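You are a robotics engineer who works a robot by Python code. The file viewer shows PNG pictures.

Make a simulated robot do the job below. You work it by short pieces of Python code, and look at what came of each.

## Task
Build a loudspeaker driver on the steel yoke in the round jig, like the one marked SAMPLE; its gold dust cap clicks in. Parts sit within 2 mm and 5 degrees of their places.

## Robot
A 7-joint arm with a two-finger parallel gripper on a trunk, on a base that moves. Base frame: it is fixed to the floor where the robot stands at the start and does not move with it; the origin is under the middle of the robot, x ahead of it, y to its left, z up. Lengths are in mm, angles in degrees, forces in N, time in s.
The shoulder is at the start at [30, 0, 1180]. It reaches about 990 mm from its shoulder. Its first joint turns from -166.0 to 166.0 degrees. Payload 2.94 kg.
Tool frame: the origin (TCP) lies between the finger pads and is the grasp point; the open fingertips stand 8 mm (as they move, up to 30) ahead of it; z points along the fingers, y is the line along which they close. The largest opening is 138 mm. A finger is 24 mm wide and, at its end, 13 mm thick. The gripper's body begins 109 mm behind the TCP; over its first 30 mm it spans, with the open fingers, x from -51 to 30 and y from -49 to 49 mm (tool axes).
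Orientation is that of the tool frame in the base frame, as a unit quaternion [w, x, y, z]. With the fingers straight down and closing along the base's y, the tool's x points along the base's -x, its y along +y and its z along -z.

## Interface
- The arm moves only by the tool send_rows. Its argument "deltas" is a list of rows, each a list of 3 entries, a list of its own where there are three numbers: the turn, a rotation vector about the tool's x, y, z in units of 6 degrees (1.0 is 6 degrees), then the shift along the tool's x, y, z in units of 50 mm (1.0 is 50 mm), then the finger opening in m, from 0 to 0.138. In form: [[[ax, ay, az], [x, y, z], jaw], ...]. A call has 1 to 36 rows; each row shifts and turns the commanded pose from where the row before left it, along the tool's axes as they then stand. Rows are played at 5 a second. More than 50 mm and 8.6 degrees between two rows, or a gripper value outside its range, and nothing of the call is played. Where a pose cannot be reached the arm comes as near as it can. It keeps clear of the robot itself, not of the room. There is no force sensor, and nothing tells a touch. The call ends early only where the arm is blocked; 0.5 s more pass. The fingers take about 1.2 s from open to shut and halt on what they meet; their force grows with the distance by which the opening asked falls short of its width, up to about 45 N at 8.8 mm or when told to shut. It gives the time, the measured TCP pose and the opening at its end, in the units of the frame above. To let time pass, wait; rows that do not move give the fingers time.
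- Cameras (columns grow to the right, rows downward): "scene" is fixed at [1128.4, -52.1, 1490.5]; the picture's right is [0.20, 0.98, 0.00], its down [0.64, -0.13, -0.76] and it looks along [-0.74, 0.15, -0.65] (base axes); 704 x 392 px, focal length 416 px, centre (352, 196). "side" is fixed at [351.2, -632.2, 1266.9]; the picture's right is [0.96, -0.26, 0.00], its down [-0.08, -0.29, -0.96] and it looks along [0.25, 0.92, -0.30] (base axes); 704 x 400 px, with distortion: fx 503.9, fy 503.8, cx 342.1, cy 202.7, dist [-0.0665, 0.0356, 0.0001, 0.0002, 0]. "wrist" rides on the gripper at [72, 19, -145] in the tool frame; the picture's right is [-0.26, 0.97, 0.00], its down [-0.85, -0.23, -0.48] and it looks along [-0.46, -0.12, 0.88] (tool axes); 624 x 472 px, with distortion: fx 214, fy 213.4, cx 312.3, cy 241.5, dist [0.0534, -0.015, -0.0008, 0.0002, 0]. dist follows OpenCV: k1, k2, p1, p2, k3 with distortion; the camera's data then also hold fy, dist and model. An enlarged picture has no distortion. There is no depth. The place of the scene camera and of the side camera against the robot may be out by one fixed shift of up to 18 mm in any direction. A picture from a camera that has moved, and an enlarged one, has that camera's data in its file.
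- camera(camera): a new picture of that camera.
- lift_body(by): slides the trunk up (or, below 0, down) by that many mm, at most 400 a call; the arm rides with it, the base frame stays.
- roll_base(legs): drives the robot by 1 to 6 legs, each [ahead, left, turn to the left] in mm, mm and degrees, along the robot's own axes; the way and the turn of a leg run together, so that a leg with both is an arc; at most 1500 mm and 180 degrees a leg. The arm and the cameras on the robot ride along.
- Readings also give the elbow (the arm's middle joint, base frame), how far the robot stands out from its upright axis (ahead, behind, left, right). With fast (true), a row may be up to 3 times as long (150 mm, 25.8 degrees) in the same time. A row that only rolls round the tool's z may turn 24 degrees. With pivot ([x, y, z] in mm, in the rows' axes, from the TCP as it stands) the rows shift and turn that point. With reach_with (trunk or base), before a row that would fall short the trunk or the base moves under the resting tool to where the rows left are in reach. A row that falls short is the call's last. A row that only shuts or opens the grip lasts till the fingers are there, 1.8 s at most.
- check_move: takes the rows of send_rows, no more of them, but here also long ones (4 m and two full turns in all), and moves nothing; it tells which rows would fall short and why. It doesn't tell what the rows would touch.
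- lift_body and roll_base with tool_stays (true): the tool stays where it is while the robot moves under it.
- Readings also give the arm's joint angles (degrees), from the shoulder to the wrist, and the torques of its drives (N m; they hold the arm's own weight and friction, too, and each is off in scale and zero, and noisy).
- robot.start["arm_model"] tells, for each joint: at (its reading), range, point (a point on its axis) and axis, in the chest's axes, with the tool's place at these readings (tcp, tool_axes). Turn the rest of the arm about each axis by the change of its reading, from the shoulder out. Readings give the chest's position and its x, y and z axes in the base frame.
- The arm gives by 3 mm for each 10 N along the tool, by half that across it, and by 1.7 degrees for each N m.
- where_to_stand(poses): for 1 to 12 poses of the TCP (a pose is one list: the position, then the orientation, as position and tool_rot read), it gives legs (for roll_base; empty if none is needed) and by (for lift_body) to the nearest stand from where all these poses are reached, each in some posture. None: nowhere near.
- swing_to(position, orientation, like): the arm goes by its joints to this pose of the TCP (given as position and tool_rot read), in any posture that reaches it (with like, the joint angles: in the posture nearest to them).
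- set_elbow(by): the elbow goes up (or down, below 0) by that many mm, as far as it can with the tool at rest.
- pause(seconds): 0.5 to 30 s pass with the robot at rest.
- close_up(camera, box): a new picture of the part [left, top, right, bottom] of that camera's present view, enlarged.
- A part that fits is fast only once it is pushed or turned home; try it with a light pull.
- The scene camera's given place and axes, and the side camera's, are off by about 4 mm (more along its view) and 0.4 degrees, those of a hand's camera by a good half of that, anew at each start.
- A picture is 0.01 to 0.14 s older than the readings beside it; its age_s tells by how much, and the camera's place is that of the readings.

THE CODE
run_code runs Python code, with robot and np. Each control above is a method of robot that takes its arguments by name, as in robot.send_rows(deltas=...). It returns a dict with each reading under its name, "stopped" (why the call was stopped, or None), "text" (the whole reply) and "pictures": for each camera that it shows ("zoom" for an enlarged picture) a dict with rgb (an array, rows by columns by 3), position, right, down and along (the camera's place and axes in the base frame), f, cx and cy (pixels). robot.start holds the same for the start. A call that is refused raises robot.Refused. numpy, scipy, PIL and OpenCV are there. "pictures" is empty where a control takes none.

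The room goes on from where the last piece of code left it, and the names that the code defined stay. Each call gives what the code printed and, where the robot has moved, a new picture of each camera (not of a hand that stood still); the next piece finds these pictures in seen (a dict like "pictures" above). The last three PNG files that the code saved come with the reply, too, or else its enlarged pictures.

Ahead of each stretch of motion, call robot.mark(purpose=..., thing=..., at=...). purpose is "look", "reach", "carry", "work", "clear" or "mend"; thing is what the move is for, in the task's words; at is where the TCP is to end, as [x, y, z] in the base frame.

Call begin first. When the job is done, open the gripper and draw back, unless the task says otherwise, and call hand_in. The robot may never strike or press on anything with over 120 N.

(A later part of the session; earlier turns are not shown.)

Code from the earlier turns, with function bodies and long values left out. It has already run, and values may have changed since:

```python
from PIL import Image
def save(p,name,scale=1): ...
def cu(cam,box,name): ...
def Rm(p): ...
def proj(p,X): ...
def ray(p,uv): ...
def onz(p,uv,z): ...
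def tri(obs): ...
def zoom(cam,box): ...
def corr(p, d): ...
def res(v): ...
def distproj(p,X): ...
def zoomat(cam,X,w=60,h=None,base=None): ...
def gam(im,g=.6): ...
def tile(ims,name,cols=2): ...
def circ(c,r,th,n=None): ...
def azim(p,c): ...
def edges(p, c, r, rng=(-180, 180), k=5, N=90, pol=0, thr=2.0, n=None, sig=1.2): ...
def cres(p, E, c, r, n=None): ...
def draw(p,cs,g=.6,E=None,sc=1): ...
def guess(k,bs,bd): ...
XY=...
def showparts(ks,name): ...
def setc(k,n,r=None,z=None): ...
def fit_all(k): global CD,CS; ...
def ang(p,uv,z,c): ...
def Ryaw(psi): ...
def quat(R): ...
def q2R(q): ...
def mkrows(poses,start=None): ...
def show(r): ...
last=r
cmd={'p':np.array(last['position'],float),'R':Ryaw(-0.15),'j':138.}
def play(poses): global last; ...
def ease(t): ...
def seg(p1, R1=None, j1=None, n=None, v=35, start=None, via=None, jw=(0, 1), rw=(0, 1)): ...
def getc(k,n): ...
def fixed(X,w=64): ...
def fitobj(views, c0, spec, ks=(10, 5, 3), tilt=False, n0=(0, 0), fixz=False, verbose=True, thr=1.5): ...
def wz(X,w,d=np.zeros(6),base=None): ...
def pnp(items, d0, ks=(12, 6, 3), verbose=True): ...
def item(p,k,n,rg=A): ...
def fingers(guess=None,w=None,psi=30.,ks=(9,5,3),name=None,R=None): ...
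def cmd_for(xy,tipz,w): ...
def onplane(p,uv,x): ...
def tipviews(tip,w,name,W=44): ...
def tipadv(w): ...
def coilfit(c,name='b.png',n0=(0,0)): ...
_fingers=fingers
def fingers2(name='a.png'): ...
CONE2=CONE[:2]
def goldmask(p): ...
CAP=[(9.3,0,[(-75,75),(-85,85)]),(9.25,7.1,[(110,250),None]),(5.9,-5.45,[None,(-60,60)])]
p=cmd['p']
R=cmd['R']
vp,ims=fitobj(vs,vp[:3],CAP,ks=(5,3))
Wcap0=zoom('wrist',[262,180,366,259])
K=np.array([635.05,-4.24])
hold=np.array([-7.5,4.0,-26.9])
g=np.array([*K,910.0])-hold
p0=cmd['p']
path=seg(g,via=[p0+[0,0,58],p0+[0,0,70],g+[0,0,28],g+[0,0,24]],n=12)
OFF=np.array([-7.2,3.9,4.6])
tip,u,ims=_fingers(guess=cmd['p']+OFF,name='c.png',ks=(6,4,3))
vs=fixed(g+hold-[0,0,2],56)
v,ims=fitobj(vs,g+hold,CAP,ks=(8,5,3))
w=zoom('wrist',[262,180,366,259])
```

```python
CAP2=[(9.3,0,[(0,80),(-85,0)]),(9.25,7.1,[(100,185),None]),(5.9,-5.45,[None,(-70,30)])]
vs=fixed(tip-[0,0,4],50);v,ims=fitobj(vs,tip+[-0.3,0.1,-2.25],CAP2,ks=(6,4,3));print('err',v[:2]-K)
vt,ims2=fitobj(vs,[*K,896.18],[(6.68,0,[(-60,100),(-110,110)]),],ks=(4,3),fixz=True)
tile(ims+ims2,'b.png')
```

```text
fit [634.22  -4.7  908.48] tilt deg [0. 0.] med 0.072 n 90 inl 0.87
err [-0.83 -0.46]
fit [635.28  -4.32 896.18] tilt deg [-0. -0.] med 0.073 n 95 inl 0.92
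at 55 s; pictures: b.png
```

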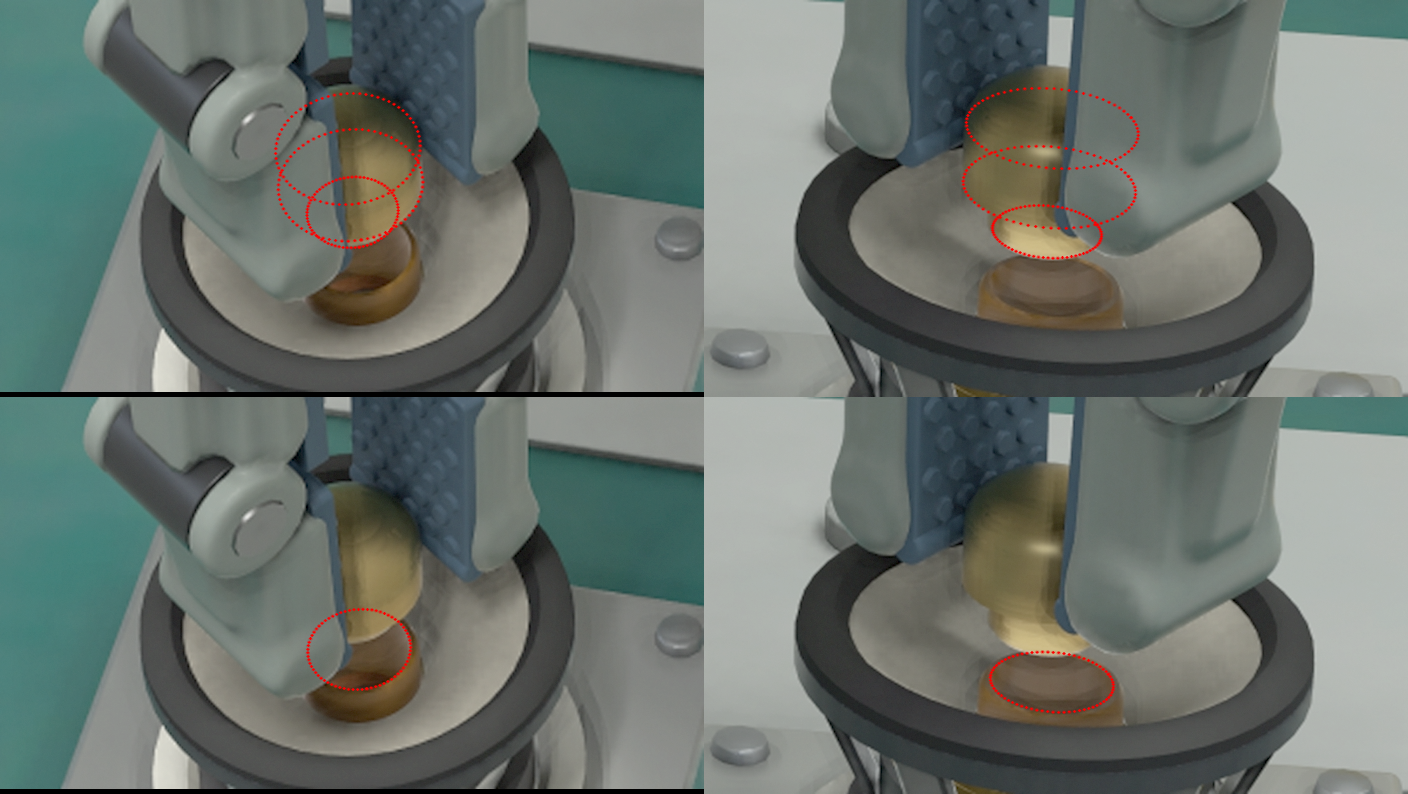

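```python
K=np.array([635.15,-4.27])
hold=v[:3]-cmd['p']
g=np.array([*K,903.0])-hold+[-0.15,0,0]
r=play(seg(g,via=[[g[0],g[1],cmd['p'][2]-1]],n=3))
OFF=np.array([-7.7,3.6,3.6])
tip,u,ims=_fingers(guess=cmd['p']+OFF,name='c.png',ks=(6,4,3))
vs=fixed(tip-[0,0,2],50);v,ims=fitobj(vs,tip+[-0.5,0.05,-2.5],CAP2[:2],ks=(5,4,3));print('err',v[:2]-K);tile(ims+[gam(p['rgb']) for p in vs],'b.png')
```

```text
{'stopped': None, 'clock': 56.2, 'position': [642.3, -6.1, 932.2], 'tool_rot': [-0.002, -0.26, 0.966, -0.001], 'width': 18.8, 'joint angles': [-8.1, 34.9, -3.4, 106.4, 2.8, 39.0, -27.1], 'joint torques': [-1.46, -17.22, -0.7, -5.07, 0.12, -0.06, -0.03], 'chest position': [136.9, -48.0, 1179.7], 'robot x, y, heading': [136.1, -44.6, -0.0]}
cmd [643.33  -7.81 931.42] read-cmd [-1.03  1.71  0.78] rot err [-0.17  0.19  0.13]
fingers: tip centre [635.43  -2.93 906.83] gap 18.07 dyaw,roll [ 0.33 -0.19] inl 0.92 OFF now [-7.85  4.8   4.63]
fit [634.75  -3.31 904.56] tilt deg [0. 0.] med 0.048 n 69 inl 0.81
err [-0.4   0.96]
at 56 s; pictures: scene, wrist, side, c.png, b.png
```

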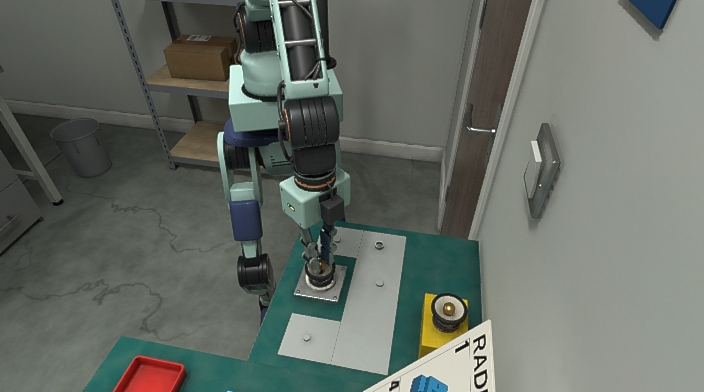

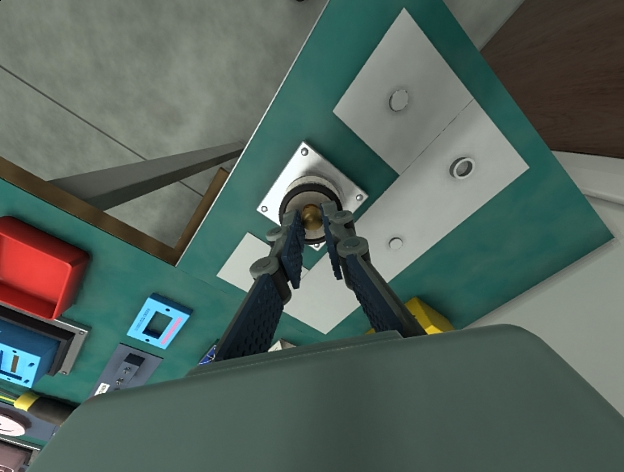

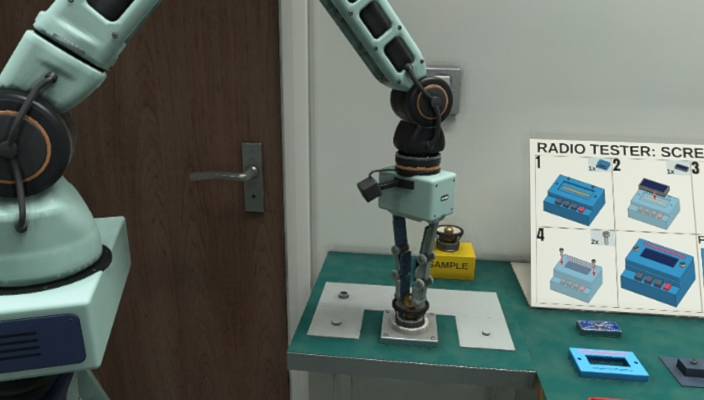

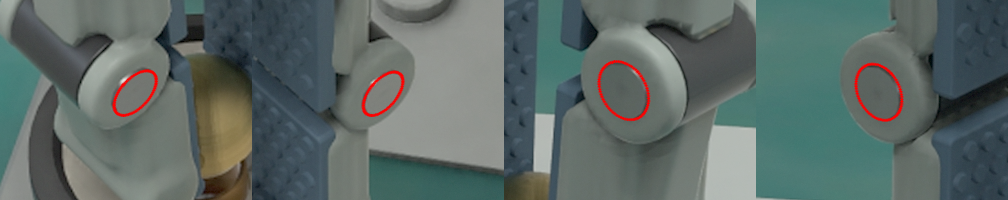

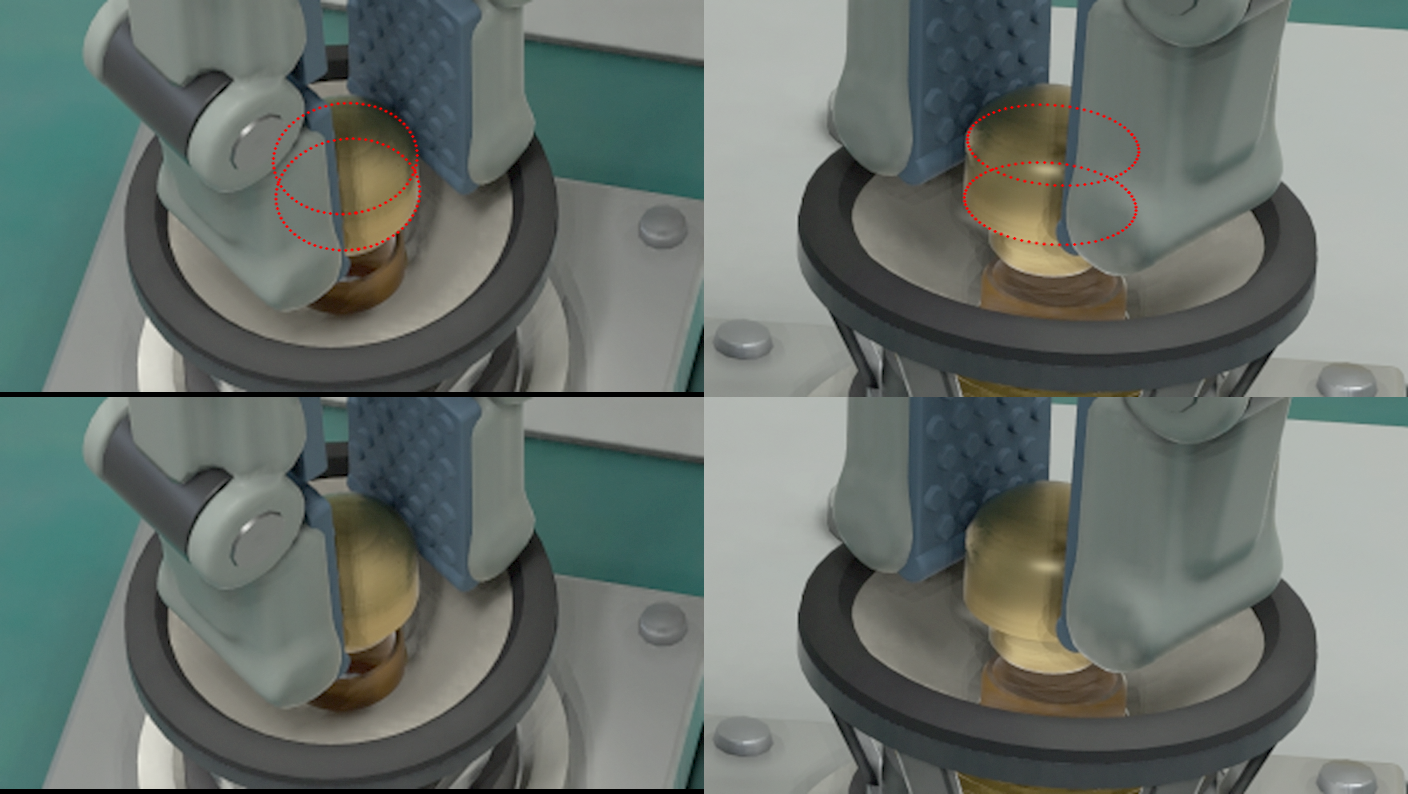

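```python
g=cmd['p']+[0.3,-0.65,-4.9]
r=play(seg(g,via=[[g[0],g[1],cmd['p'][2]-0.5],[g[0],g[1],cmd['p'][2]-1.5]],n=5))
OFF=np.array([-7.8,4.3,4.4])
tip,u,ims=_fingers(guess=cmd['p']+OFF,name='c.png',ks=(6,4,3))
vs=fixed(tip-[0,0,2],50);v,ims=fitobj(vs,tip+[-0.5,0.0,-2.4],CAP2[:2],ks=(5,4,3));print('err',v[:2]-K);tile(ims+[gam(p['rgb']) for p in vs],'b.png')
vk,_=fitobj(vs,[*K,902.0],CONE2,tilt=True,ks=(5,3))
w=zoom('wrist',[262,180,366,259]);tile([gam(Wcap0['rgb']),gam(w['rgb'])],'a.png')
```

```text
{'stopped': None, 'clock': 57.4, 'position': [644.8, -7.7, 927.7], 'tool_rot': [-0.002, -0.26, 0.966, -0.001], 'width': 18.8, 'joint angles': [-7.9, 35.5, -3.3, 106.3, 2.9, 38.5, -27.2], 'joint torques': [-1.38, -17.64, -0.74, -4.76, -0.01, -0.14, -0.02], 'chest position': [136.8, -47.9, 1179.7], 'robot x, y, heading': [136.1, -44.6, -0.0]}
cmd [643.63  -8.46 926.52] read-cmd [1.17 0.76 1.18] rot err [-0.17  0.19  0.13]
fingers: tip centre [636.    -4.13 902.1 ] gap 18.16 dyaw,roll [ 0.1  -0.18] inl 0.89 OFF now [-7.58  4.25  4.8 ]
fit [635.22  -4.52 899.87] tilt deg [0. 0.] med 0.043 n 65 inl 0.8
err [ 0.07 -0.25]
fit [635.27  -4.36 902.02] tilt deg [-0.11  0.  ] med 0.061 n 177 inl 0.78
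at 57 s; pictures: scene, wrist, side, c.png, b.png, a.png
```

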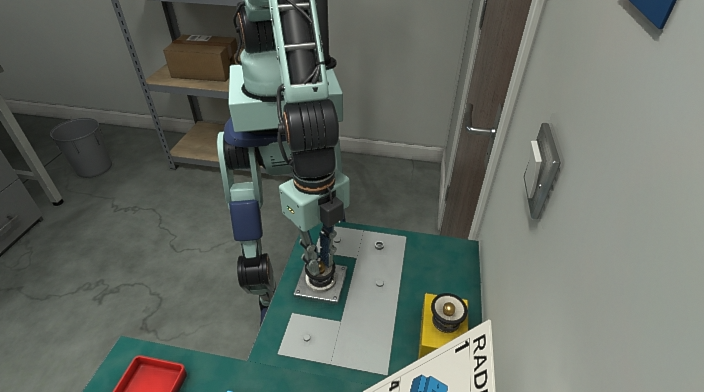

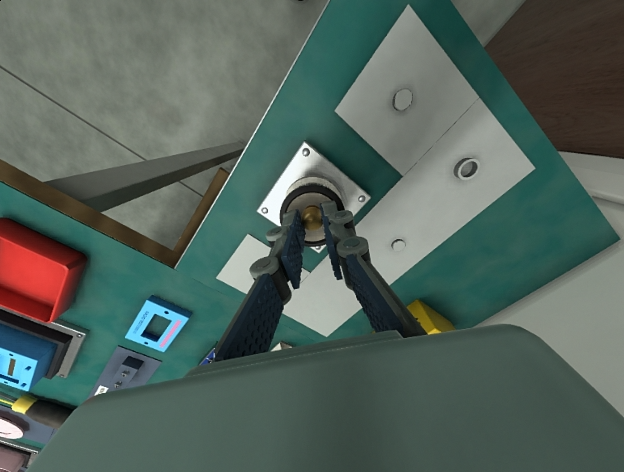

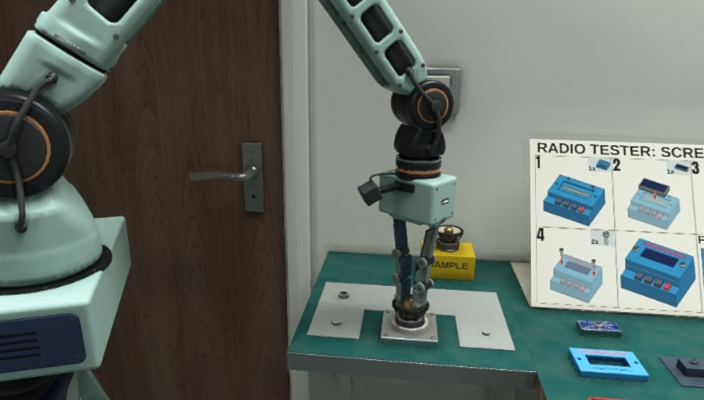

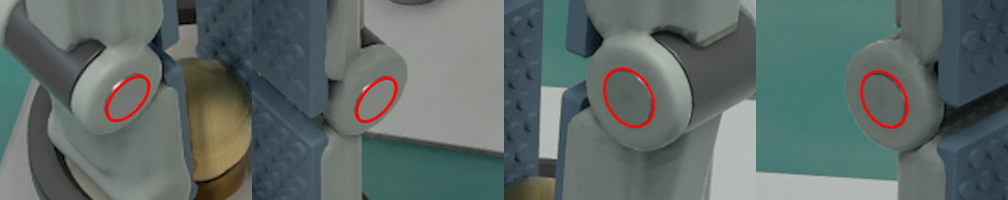

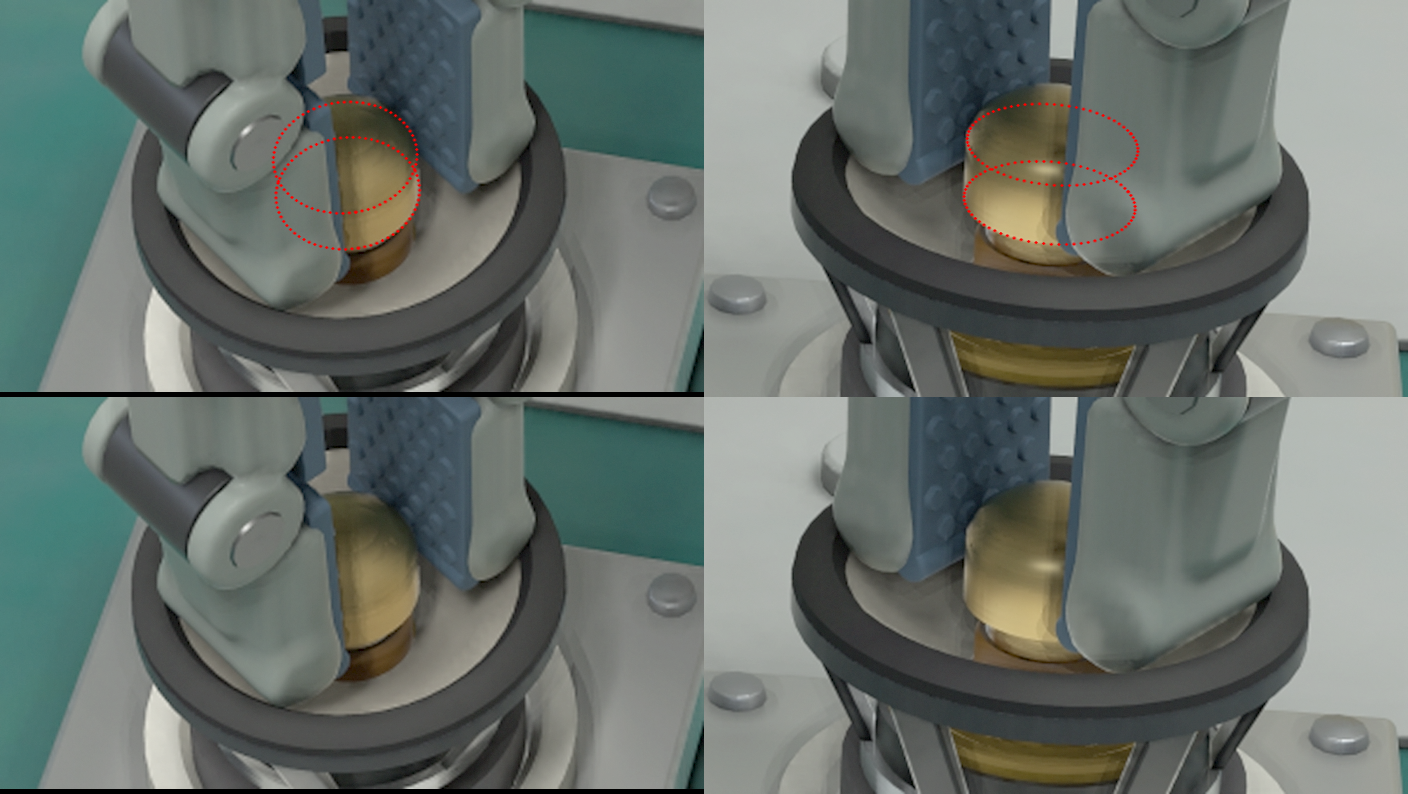

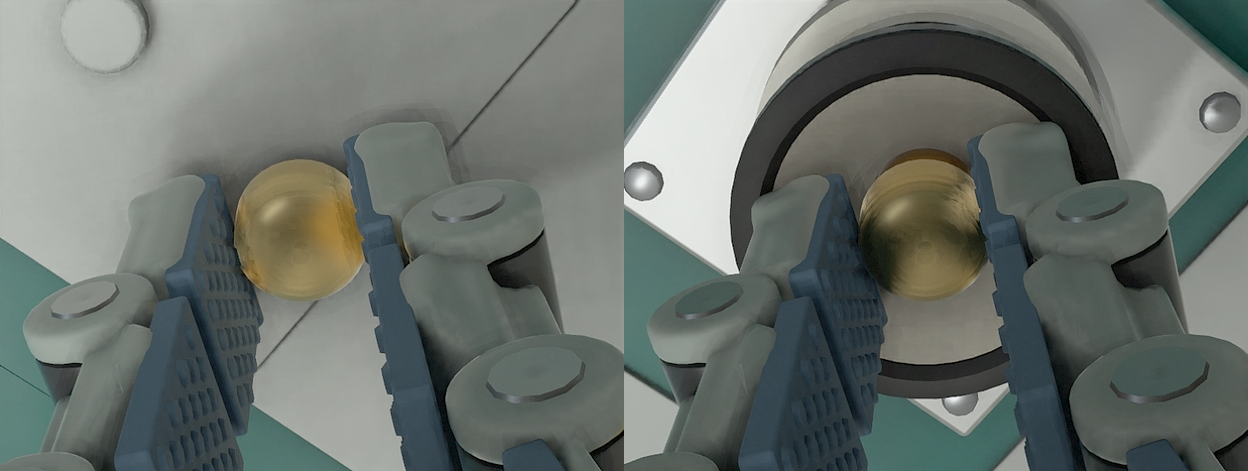

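```python
p0=cmd['p'];R=cmd['R']
g=p0+[-0.4,-0.1,14.5]
robot.mark(purpose='clear',thing='gold dust cap',at=[float(x) for x in g])
r=play([(p0+[0,0,0.3],R,22.3)]+seg(g,None,24,start=(p0+[0,0,0.3],R,22.3),n=4,jw=(.4,.6)))
tip,u,ims=_fingers(guess=cmd['p']+OFF,name='c.png',ks=(6,4,3))
vs=fixed([*K,903],50)
tile([draw(p,[([*K,896.1],9.3),([*K,903.3],9.25),([*K,908.75],3)]) for p in vs]+[gam(p['rgb']) for p in vs],'b.png')
```

```text
{'stopped': None, 'clock': 59.4, 'position': [643.7, -6.8, 943.0], 'tool_rot': [-0.002, -0.26, 0.966, -0.001], 'width': 24.0, 'joint angles': [-7.9, 33.7, -3.4, 106.2, 2.7, 40.3, -27.1], 'joint torques': [-1.28, -16.44, -0.72, -5.58, 0.1, 0.0, -0.05], 'chest position': [136.8, -48.0, 1179.7], 'robot x, y, heading': [136.1, -44.6, -0.0]}
cmd [643.23  -8.56 941.02] read-cmd [0.47 1.76 1.98] rot err [-0.17  0.19  0.13]
fingers: tip centre [635.69  -3.44 916.1 ] gap 26.15 dyaw,roll [ 0.86 -0.41] inl 0.87 OFF now [-7.43  4.94  4.65]
at 59 s; pictures: scene, wrist, side, c.png, b.png
```

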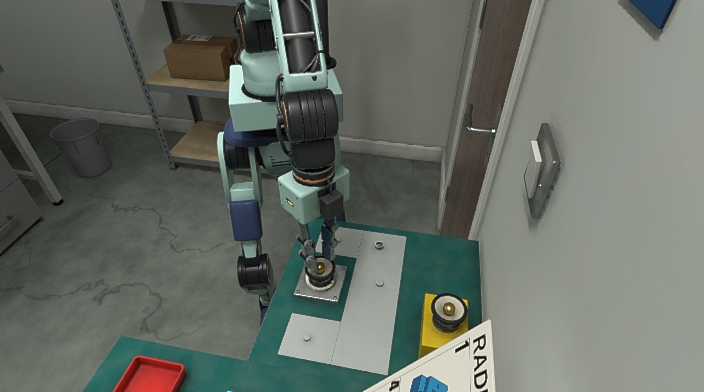

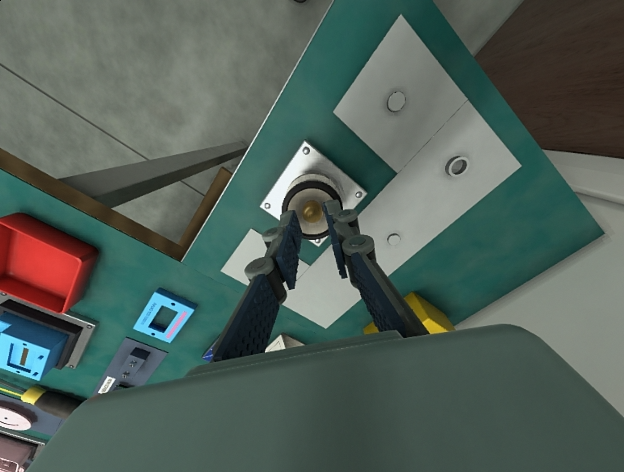

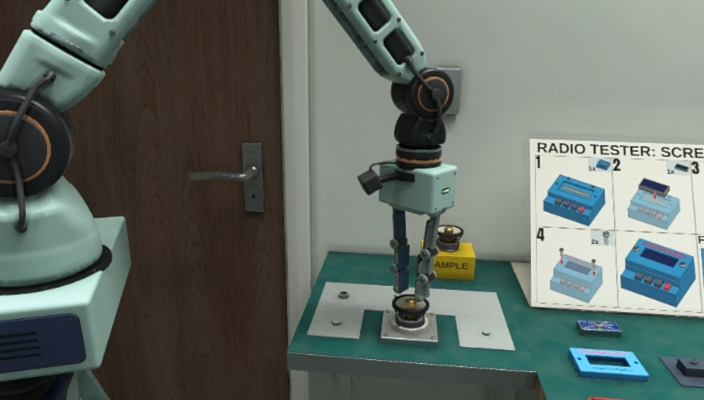

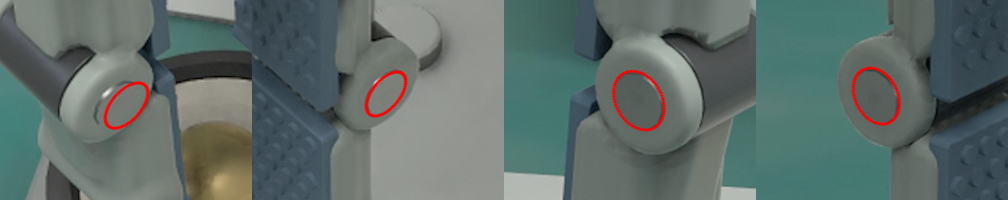

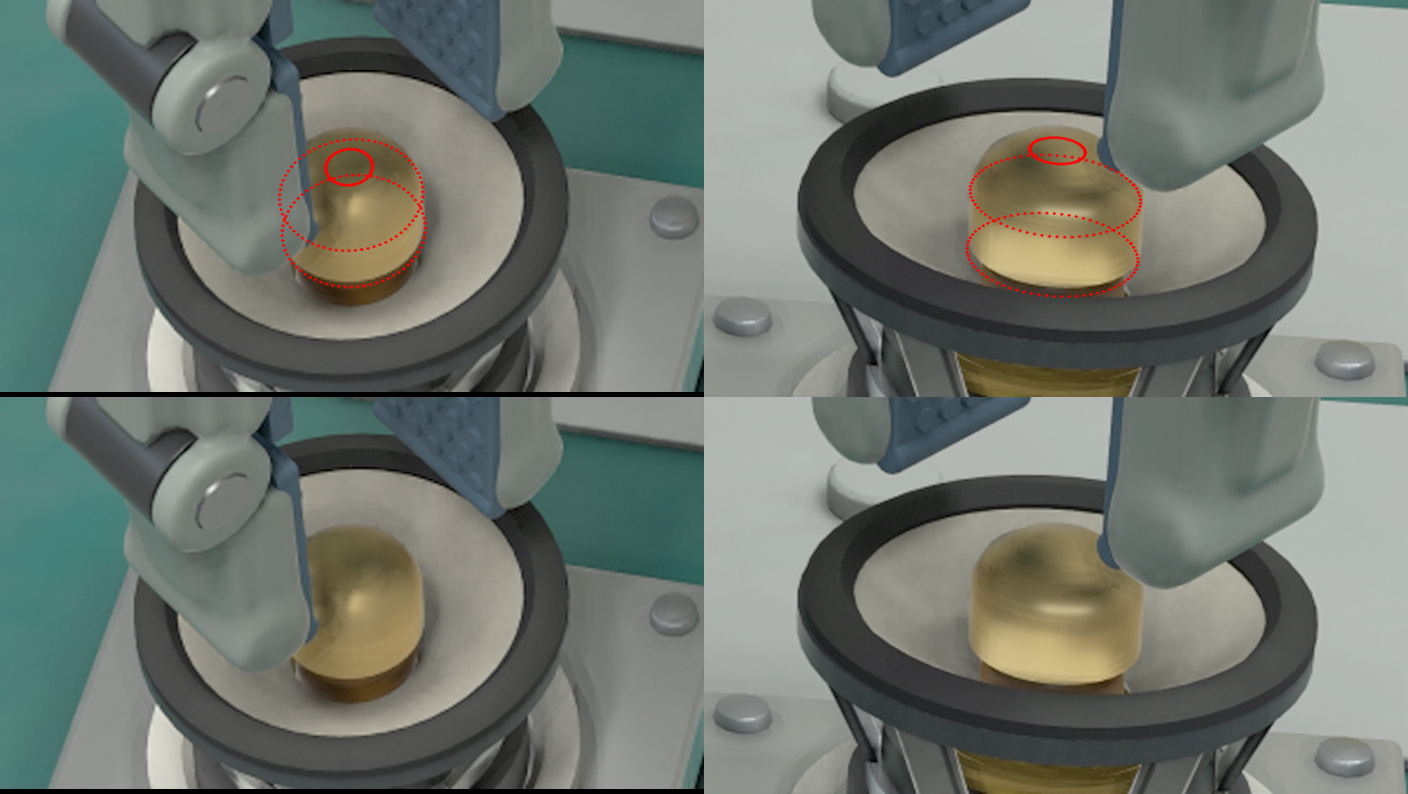

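```python
CAP3=[(9.3,0,[(-30,80),(-85,70)])]
v0,_=fitobj(vs,[*K,897.3],CAP3+[(9.25,7.1,[(100,200),None])],ks=(5,3))
p0=cmd['p'];R=cmd['R'];g=p0+[0,-0.4,-13.5]
robot.mark(purpose='work',thing='gold dust cap',at=[float(x) for x in g])
path=[(p0,R,12),(p0+[0,-.1,-1],R,0),(p0+[0,-.3,-3],R,0)]
path+=seg(g,None,0,start=path[-1],n=6)
r=play(path)
OFF=np.array([-7.6,4.3,4.6])
vs=fixed([*K,903],50)
tile([draw(p,[([*K,896.1],9.3)]) for p in vs]+[gam(p['rgb']) for p in vs],'b.png')
v,_=fitobj(vs,[*K,896.6],CAP3,ks=(7,4,3))
tip,u,ims=_fingers(guess=cmd['p']+OFF+[0,0,4],w=max(last['width'],.01),name='c.png',ks=(8,5,3))
```

```text
fit [635.31  -4.37 897.32] tilt deg [ 0. -0.] med 0.023 n 97 inl 0.84
{'stopped': None, 'clock': 61.6, 'position': [644.6, -6.1, 932.0], 'tool_rot': [0.0, -0.26, 0.966, -0.002], 'width': 0.0, 'joint angles': [-8.6, 35.0, -4.2, 106.4, 3.6, 38.7, -27.9], 'joint torques': [-1.37, -13.48, -1.07, -3.76, 0.12, -0.24, -0.08], 'chest position': [136.2, -47.9, 1180.6], 'robot x, y, heading': [136.1, -44.6, -0.0]}
cmd [643.23  -8.96 927.52] read-cmd [1.37 2.86 4.48] rot err [-0.22 -0.06  0.13]
fit [635.74  -4.44 896.99] tilt deg [0. 0.] med 0.025 n 72 inl 1.0
fingers: tip centre [635.53  -3.88 909.33] gap -1.57 dyaw,roll [ 0.69 -0.18] inl 0.91 OFF now [-7.66  5.01  8.86]
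at 62 s; pictures: scene, wrist, side, b.png, c.png
```

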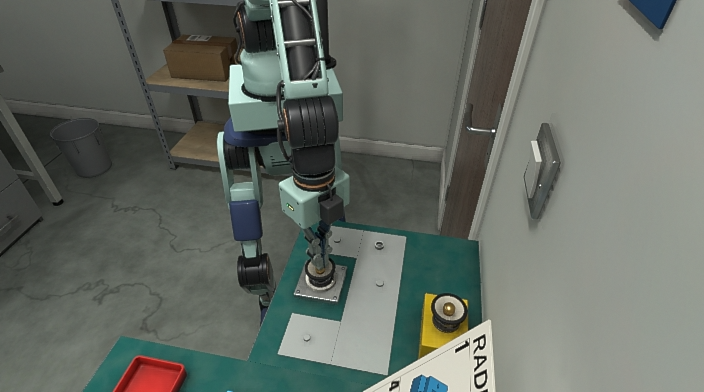

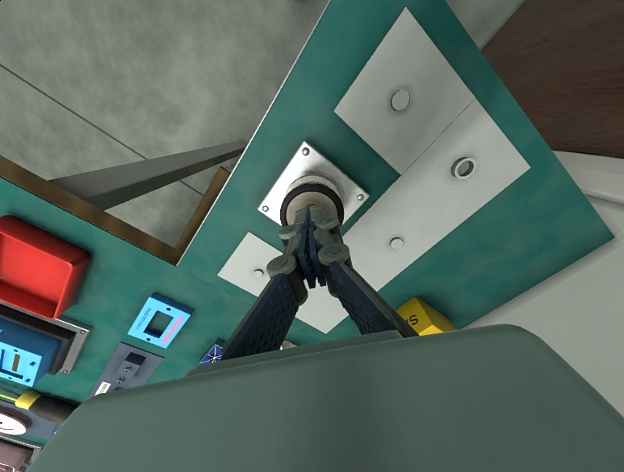

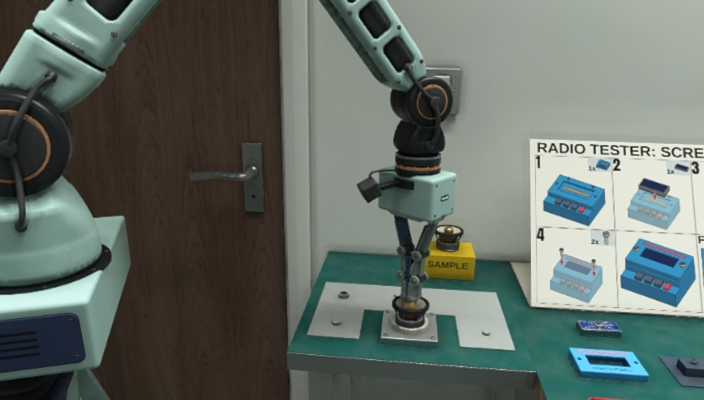

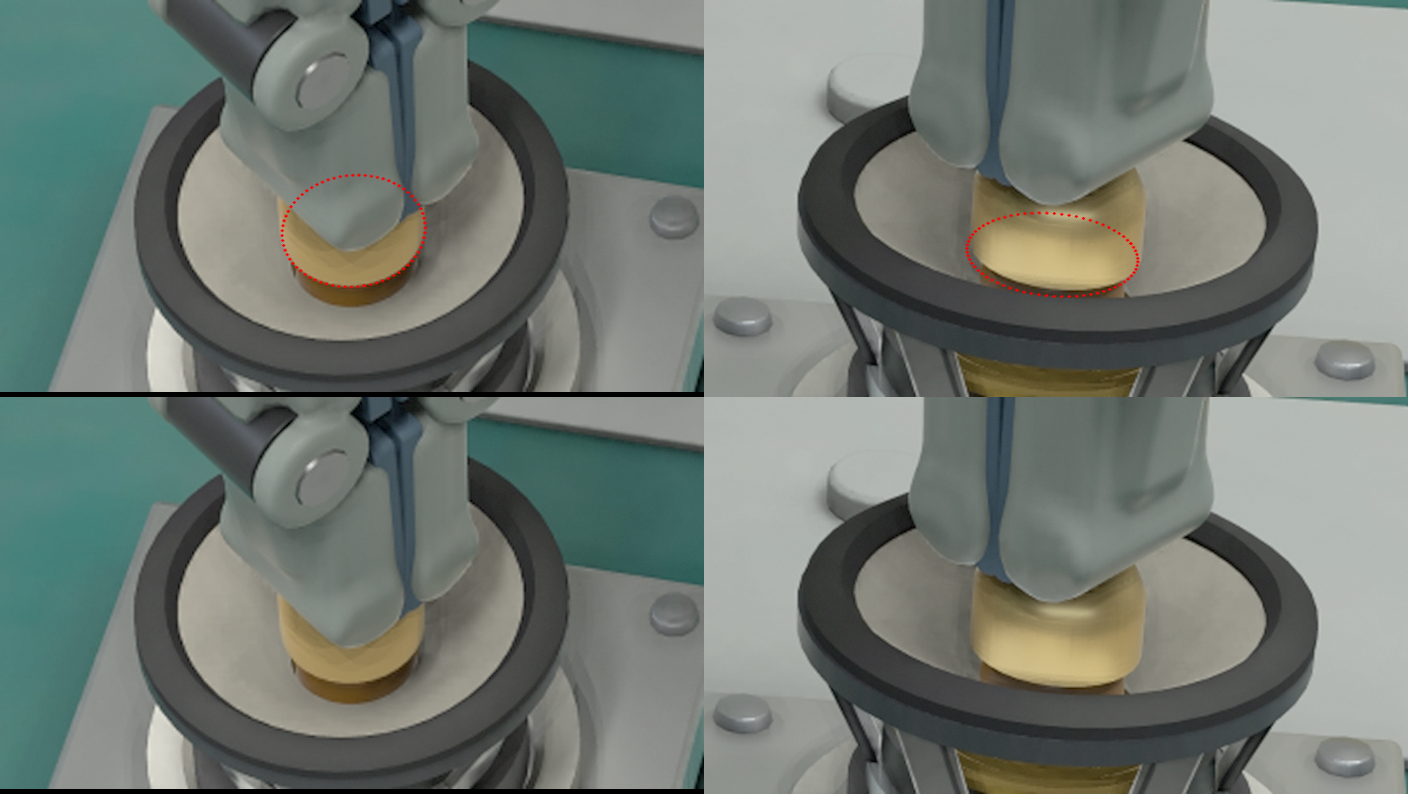

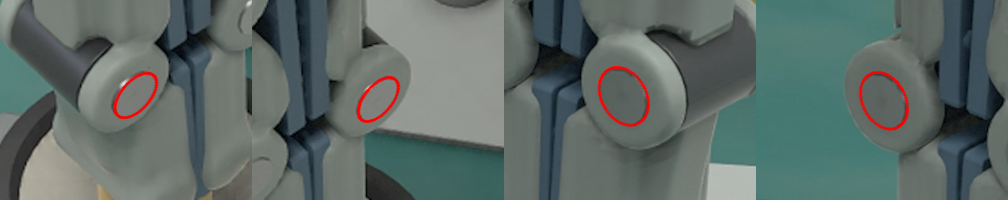

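```python
g=cmd['p']+[-0.3,0,-5]
r=play(seg(g,n=4))
vs=fixed([*K,903],50)
tile([draw(p,[([*K,896.1],9.3)]) for p in vs]+[gam(p['rgb']) for p in vs],'b.png')
v,_=fitobj(vs,[*K,896.5],CAP3,ks=(7,4,3))
```

```text
{'stopped': None, 'clock': 62.5, 'position': [644.8, -7.0, 931.6], 'tool_rot': [0.001, -0.26, 0.966, -0.001], 'width': 0.0, 'joint angles': [-8.4, 35.1, -4.1, 106.4, 3.7, 38.5, -28.0], 'joint torques': [-0.18, -10.33, -0.91, -2.0, -0.1, -0.5, -0.12], 'chest position': [135.7, -48.1, 1180.4], 'robot x, y, heading': [136.1, -44.5, -0.0]}
cmd [642.93  -8.96 922.52] read-cmd [1.87 1.96 9.08] rot err [-0.08 -0.14  0.13]
fit [635.51  -4.35 895.99] tilt deg [0. 0.] med 0.025 n 72 inl 0.99
at 63 s; pictures: scene, wrist, side, b.png
```

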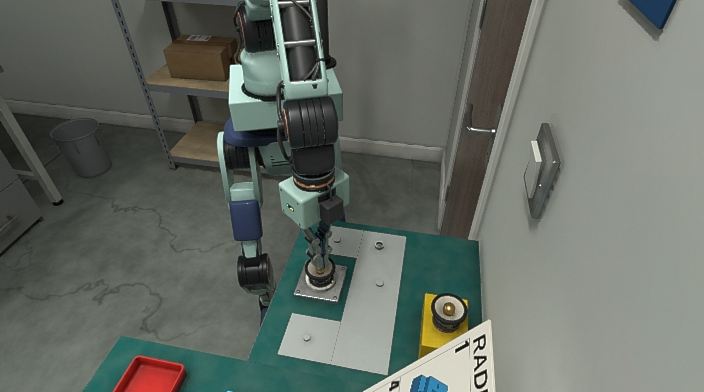

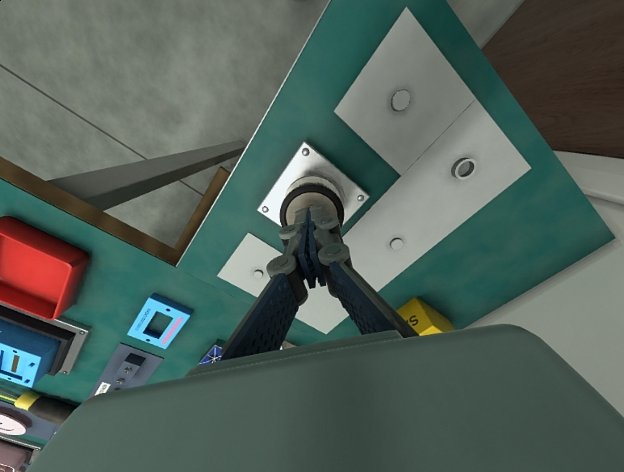

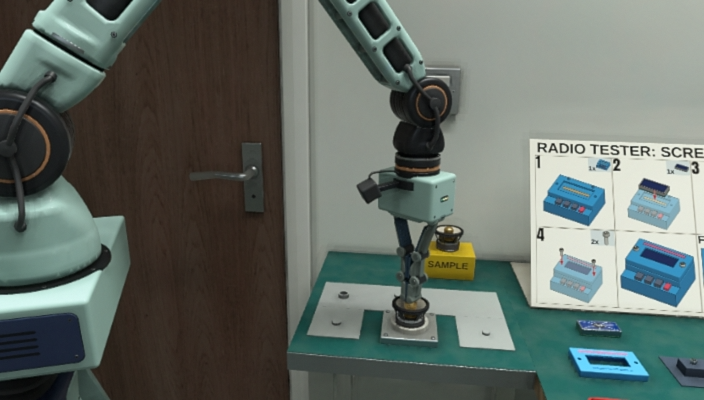

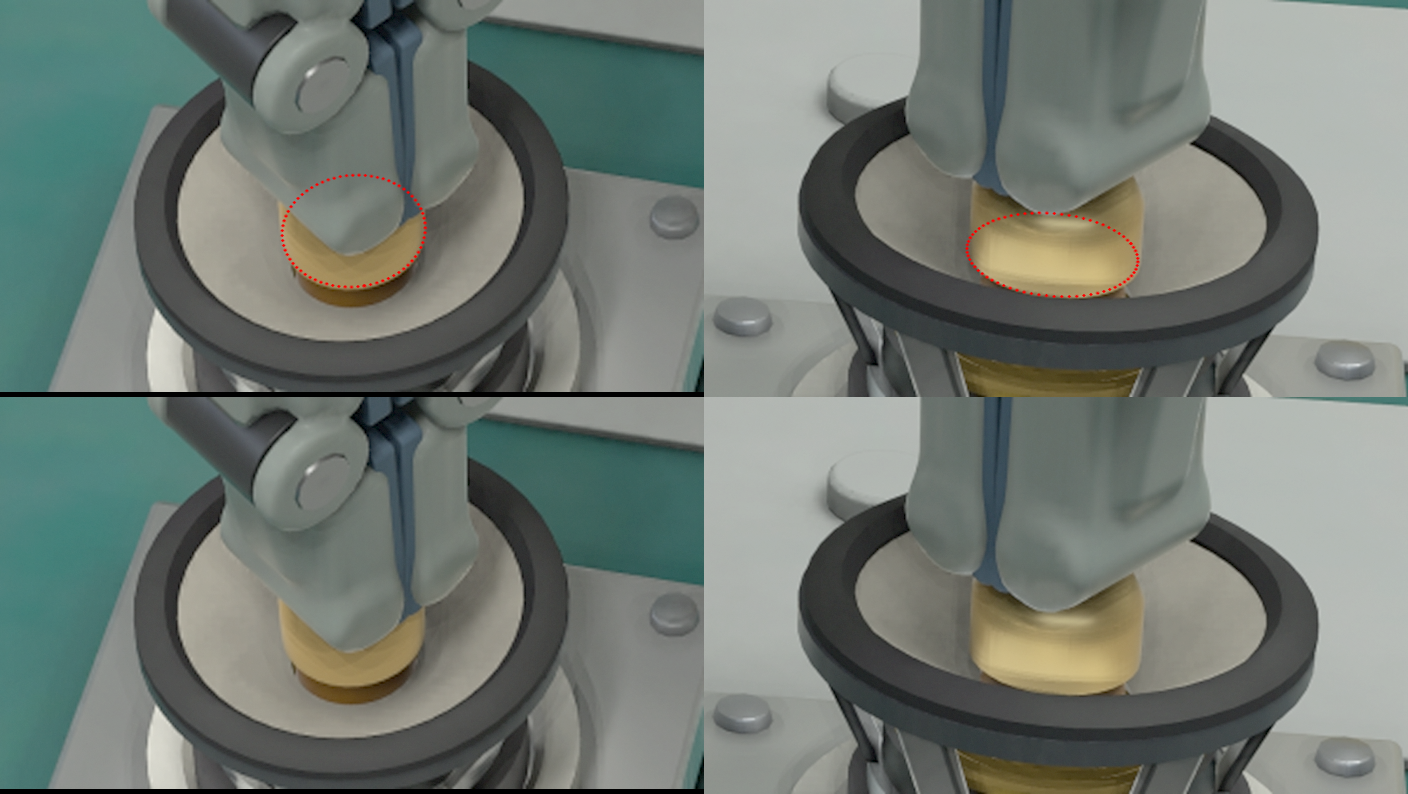

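```python
p0=cmd['p'];R=cmd['R'];top=np.array([643.4,-8.5,935.0]);g=np.array([643.5,-8.4,926.3])
robot.mark(purpose='work',thing='gold dust cap',at=[float(x) for x in g])
path=seg(top,None,0,n=3)+[(top,R,12),(top,R,22)]
path+=seg(g,None,22,start=path[-1],n=4)
r=play(path)
OFF=np.array([-7.6,4.3,4.7])
tip,u,ims=_fingers(guess=cmd['p']+OFF,name='c.png',ks=(5,4,3))
vs=fixed([*K,900],50)
CAP4=[(9.3,0,[(0,80),(-85,0)])]
v,ims=fitobj(vs,[635.4,-4.35,896.1],CAP4,ks=(5,3));tile(ims+[gam(p['rgb']) for p in vs],'b.png')
vk,_=fitobj(vs,[*K,902.0],CONE2,tilt=True,ks=(5,3))
```

```text
{'stopped': None, 'clock': 64.9, 'position': [644.4, -6.2, 930.7], 'tool_rot': [-0.001, -0.26, 0.966, 0.0], 'width': 22.2, 'joint angles': [-8.4, 35.3, -4.0, 106.3, 3.7, 38.6, -27.9], 'joint torques': [-0.58, -14.56, -0.84, -4.05, -0.05, -0.15, -0.08], 'chest position': [135.8, -48.8, 1181.1], 'robot x, y, heading': [136.1, -44.5, -0.0]}
cmd [643.5  -8.4 926.3] read-cmd [0.9 2.2 4.4] rot err [-0.03  0.11  0.13]
fingers: tip centre [635.52  -3.84 900.74] gap 22.78 dyaw,roll [ 0.25 -0.16] inl 0.79 OFF now [-7.94  4.48  3.91]
fit [635.37  -4.19 895.88] tilt deg [-0.  0.] med 0.012 n 47 inl 1.0
fit [635.58  -4.34 901.84] tilt deg [-0.04  0.25] med 0.061 n 168 inl 0.84
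at 65 s; pictures: scene, wrist, side, c.png, b.png
```

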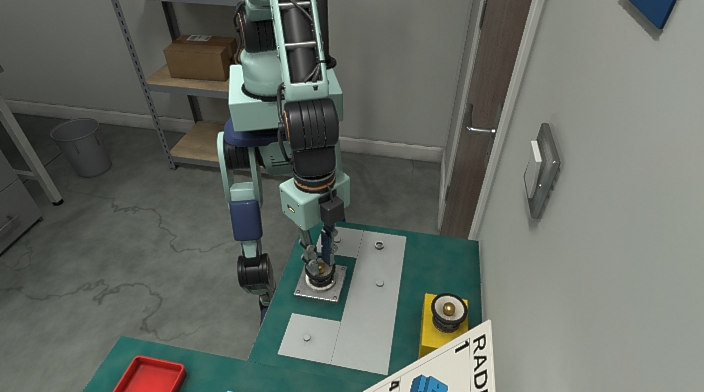

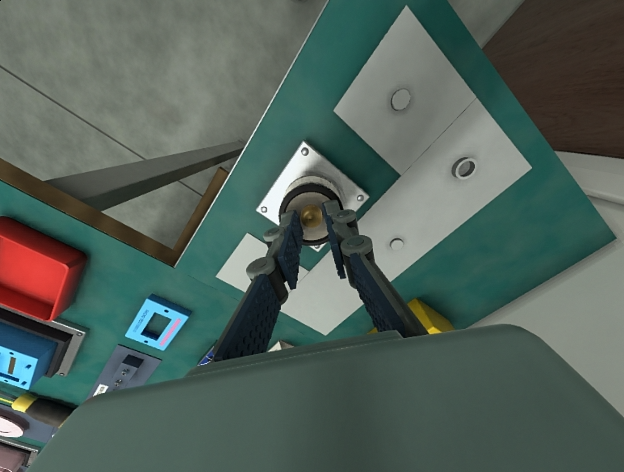

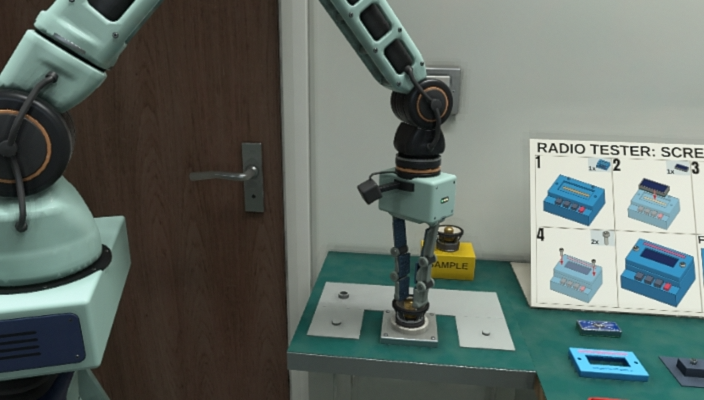

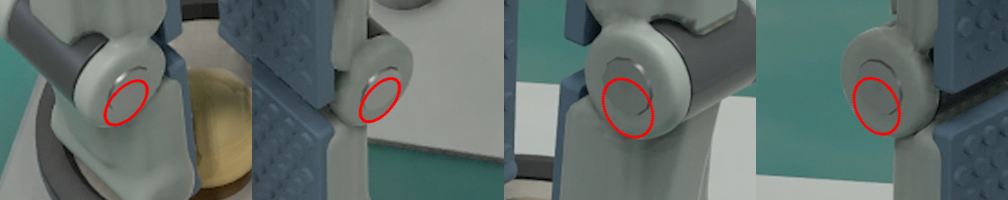

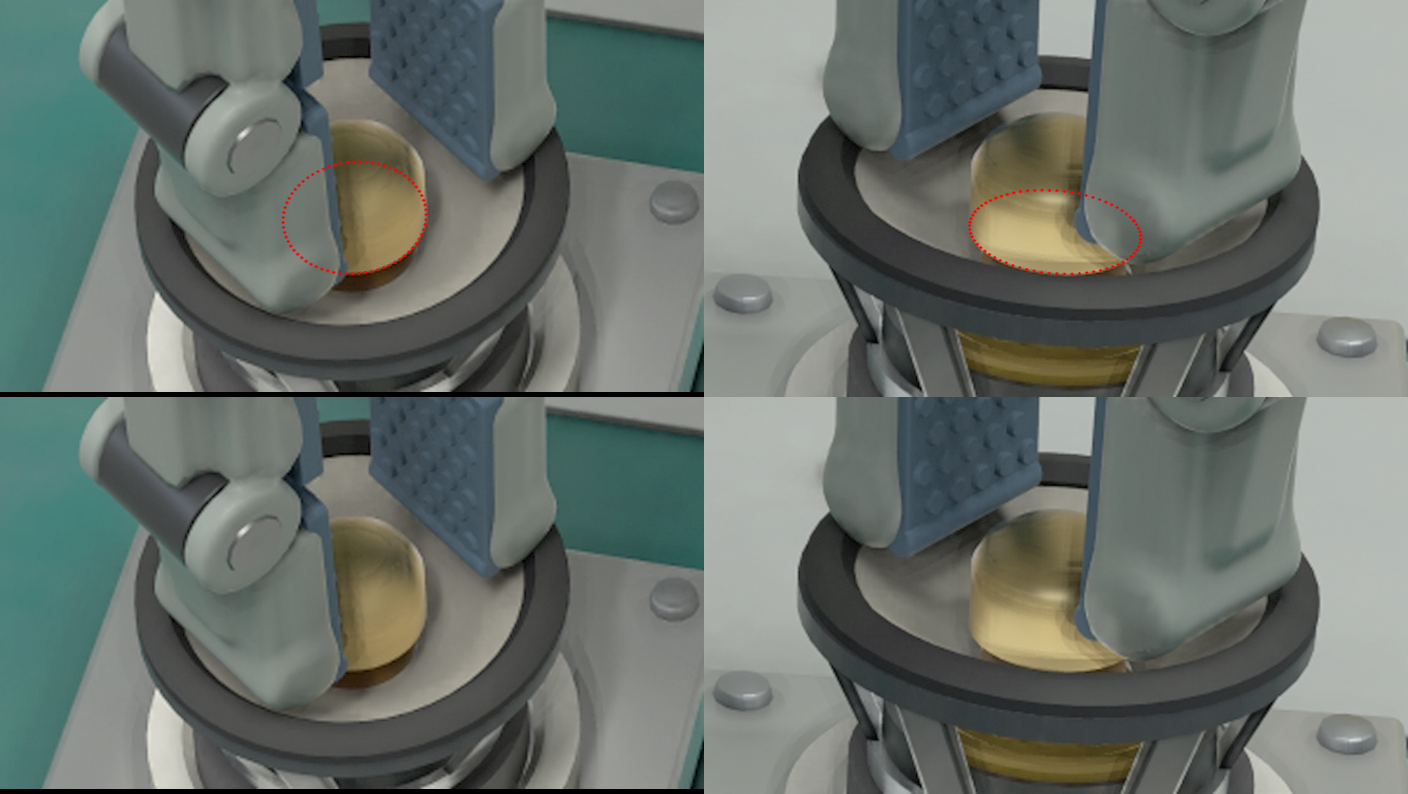

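```python
p=cmd['p']+[0,0,0.3]
r=play([(p,R,18),(p,R,13.5)])
tip,u,ims=_fingers(guess=cmd['p']+OFF+[0,0,1],name='c.png',ks=(8,5,3))
vs=fixed([*K,896],56);V0=vs
v,ims=fitobj(vs,[635.4,-4.3,896.0],CAP4,ks=(5,3));tile(ims+[gam(p['rgb']) for p in vs],'b.png')
vk,_=fitobj(vs,[*K,902.0],CONE2,tilt=True,ks=(5,3))
```

```text
{'stopped': None, 'clock': 65.9, 'position': [644.3, -5.6, 928.2], 'tool_rot': [0.0, -0.26, 0.966, 0.001], 'width': 17.9, 'joint angles': [-8.3, 35.5, -3.9, 106.4, 3.8, 38.3, -28.0], 'joint torques': [-1.42, -16.28, -0.6, -4.36, 0.08, -0.06, -0.05], 'chest position': [136.0, -48.9, 1181.0], 'robot x, y, heading': [136.1, -44.6, -0.0]}
cmd [643.5  -8.4 926.6] read-cmd [0.8 2.8 1.6] rot err [0.11 0.03 0.13]
fingers: tip centre [635.73  -3.14 902.42] gap 17.41 dyaw,roll [ 0.5  -0.43] inl 0.85 OFF now [-7.66  5.08  4.97]
fit [635.36  -3.39 896.07] tilt deg [-0.  0.] med 0.016 n 47 inl 0.94
fit [635.65  -3.36 902.11] tilt deg [0.09 0.39] med 0.061 n 171 inl 0.82
at 66 s; pictures: scene, wrist, side, c.png, b.png
```

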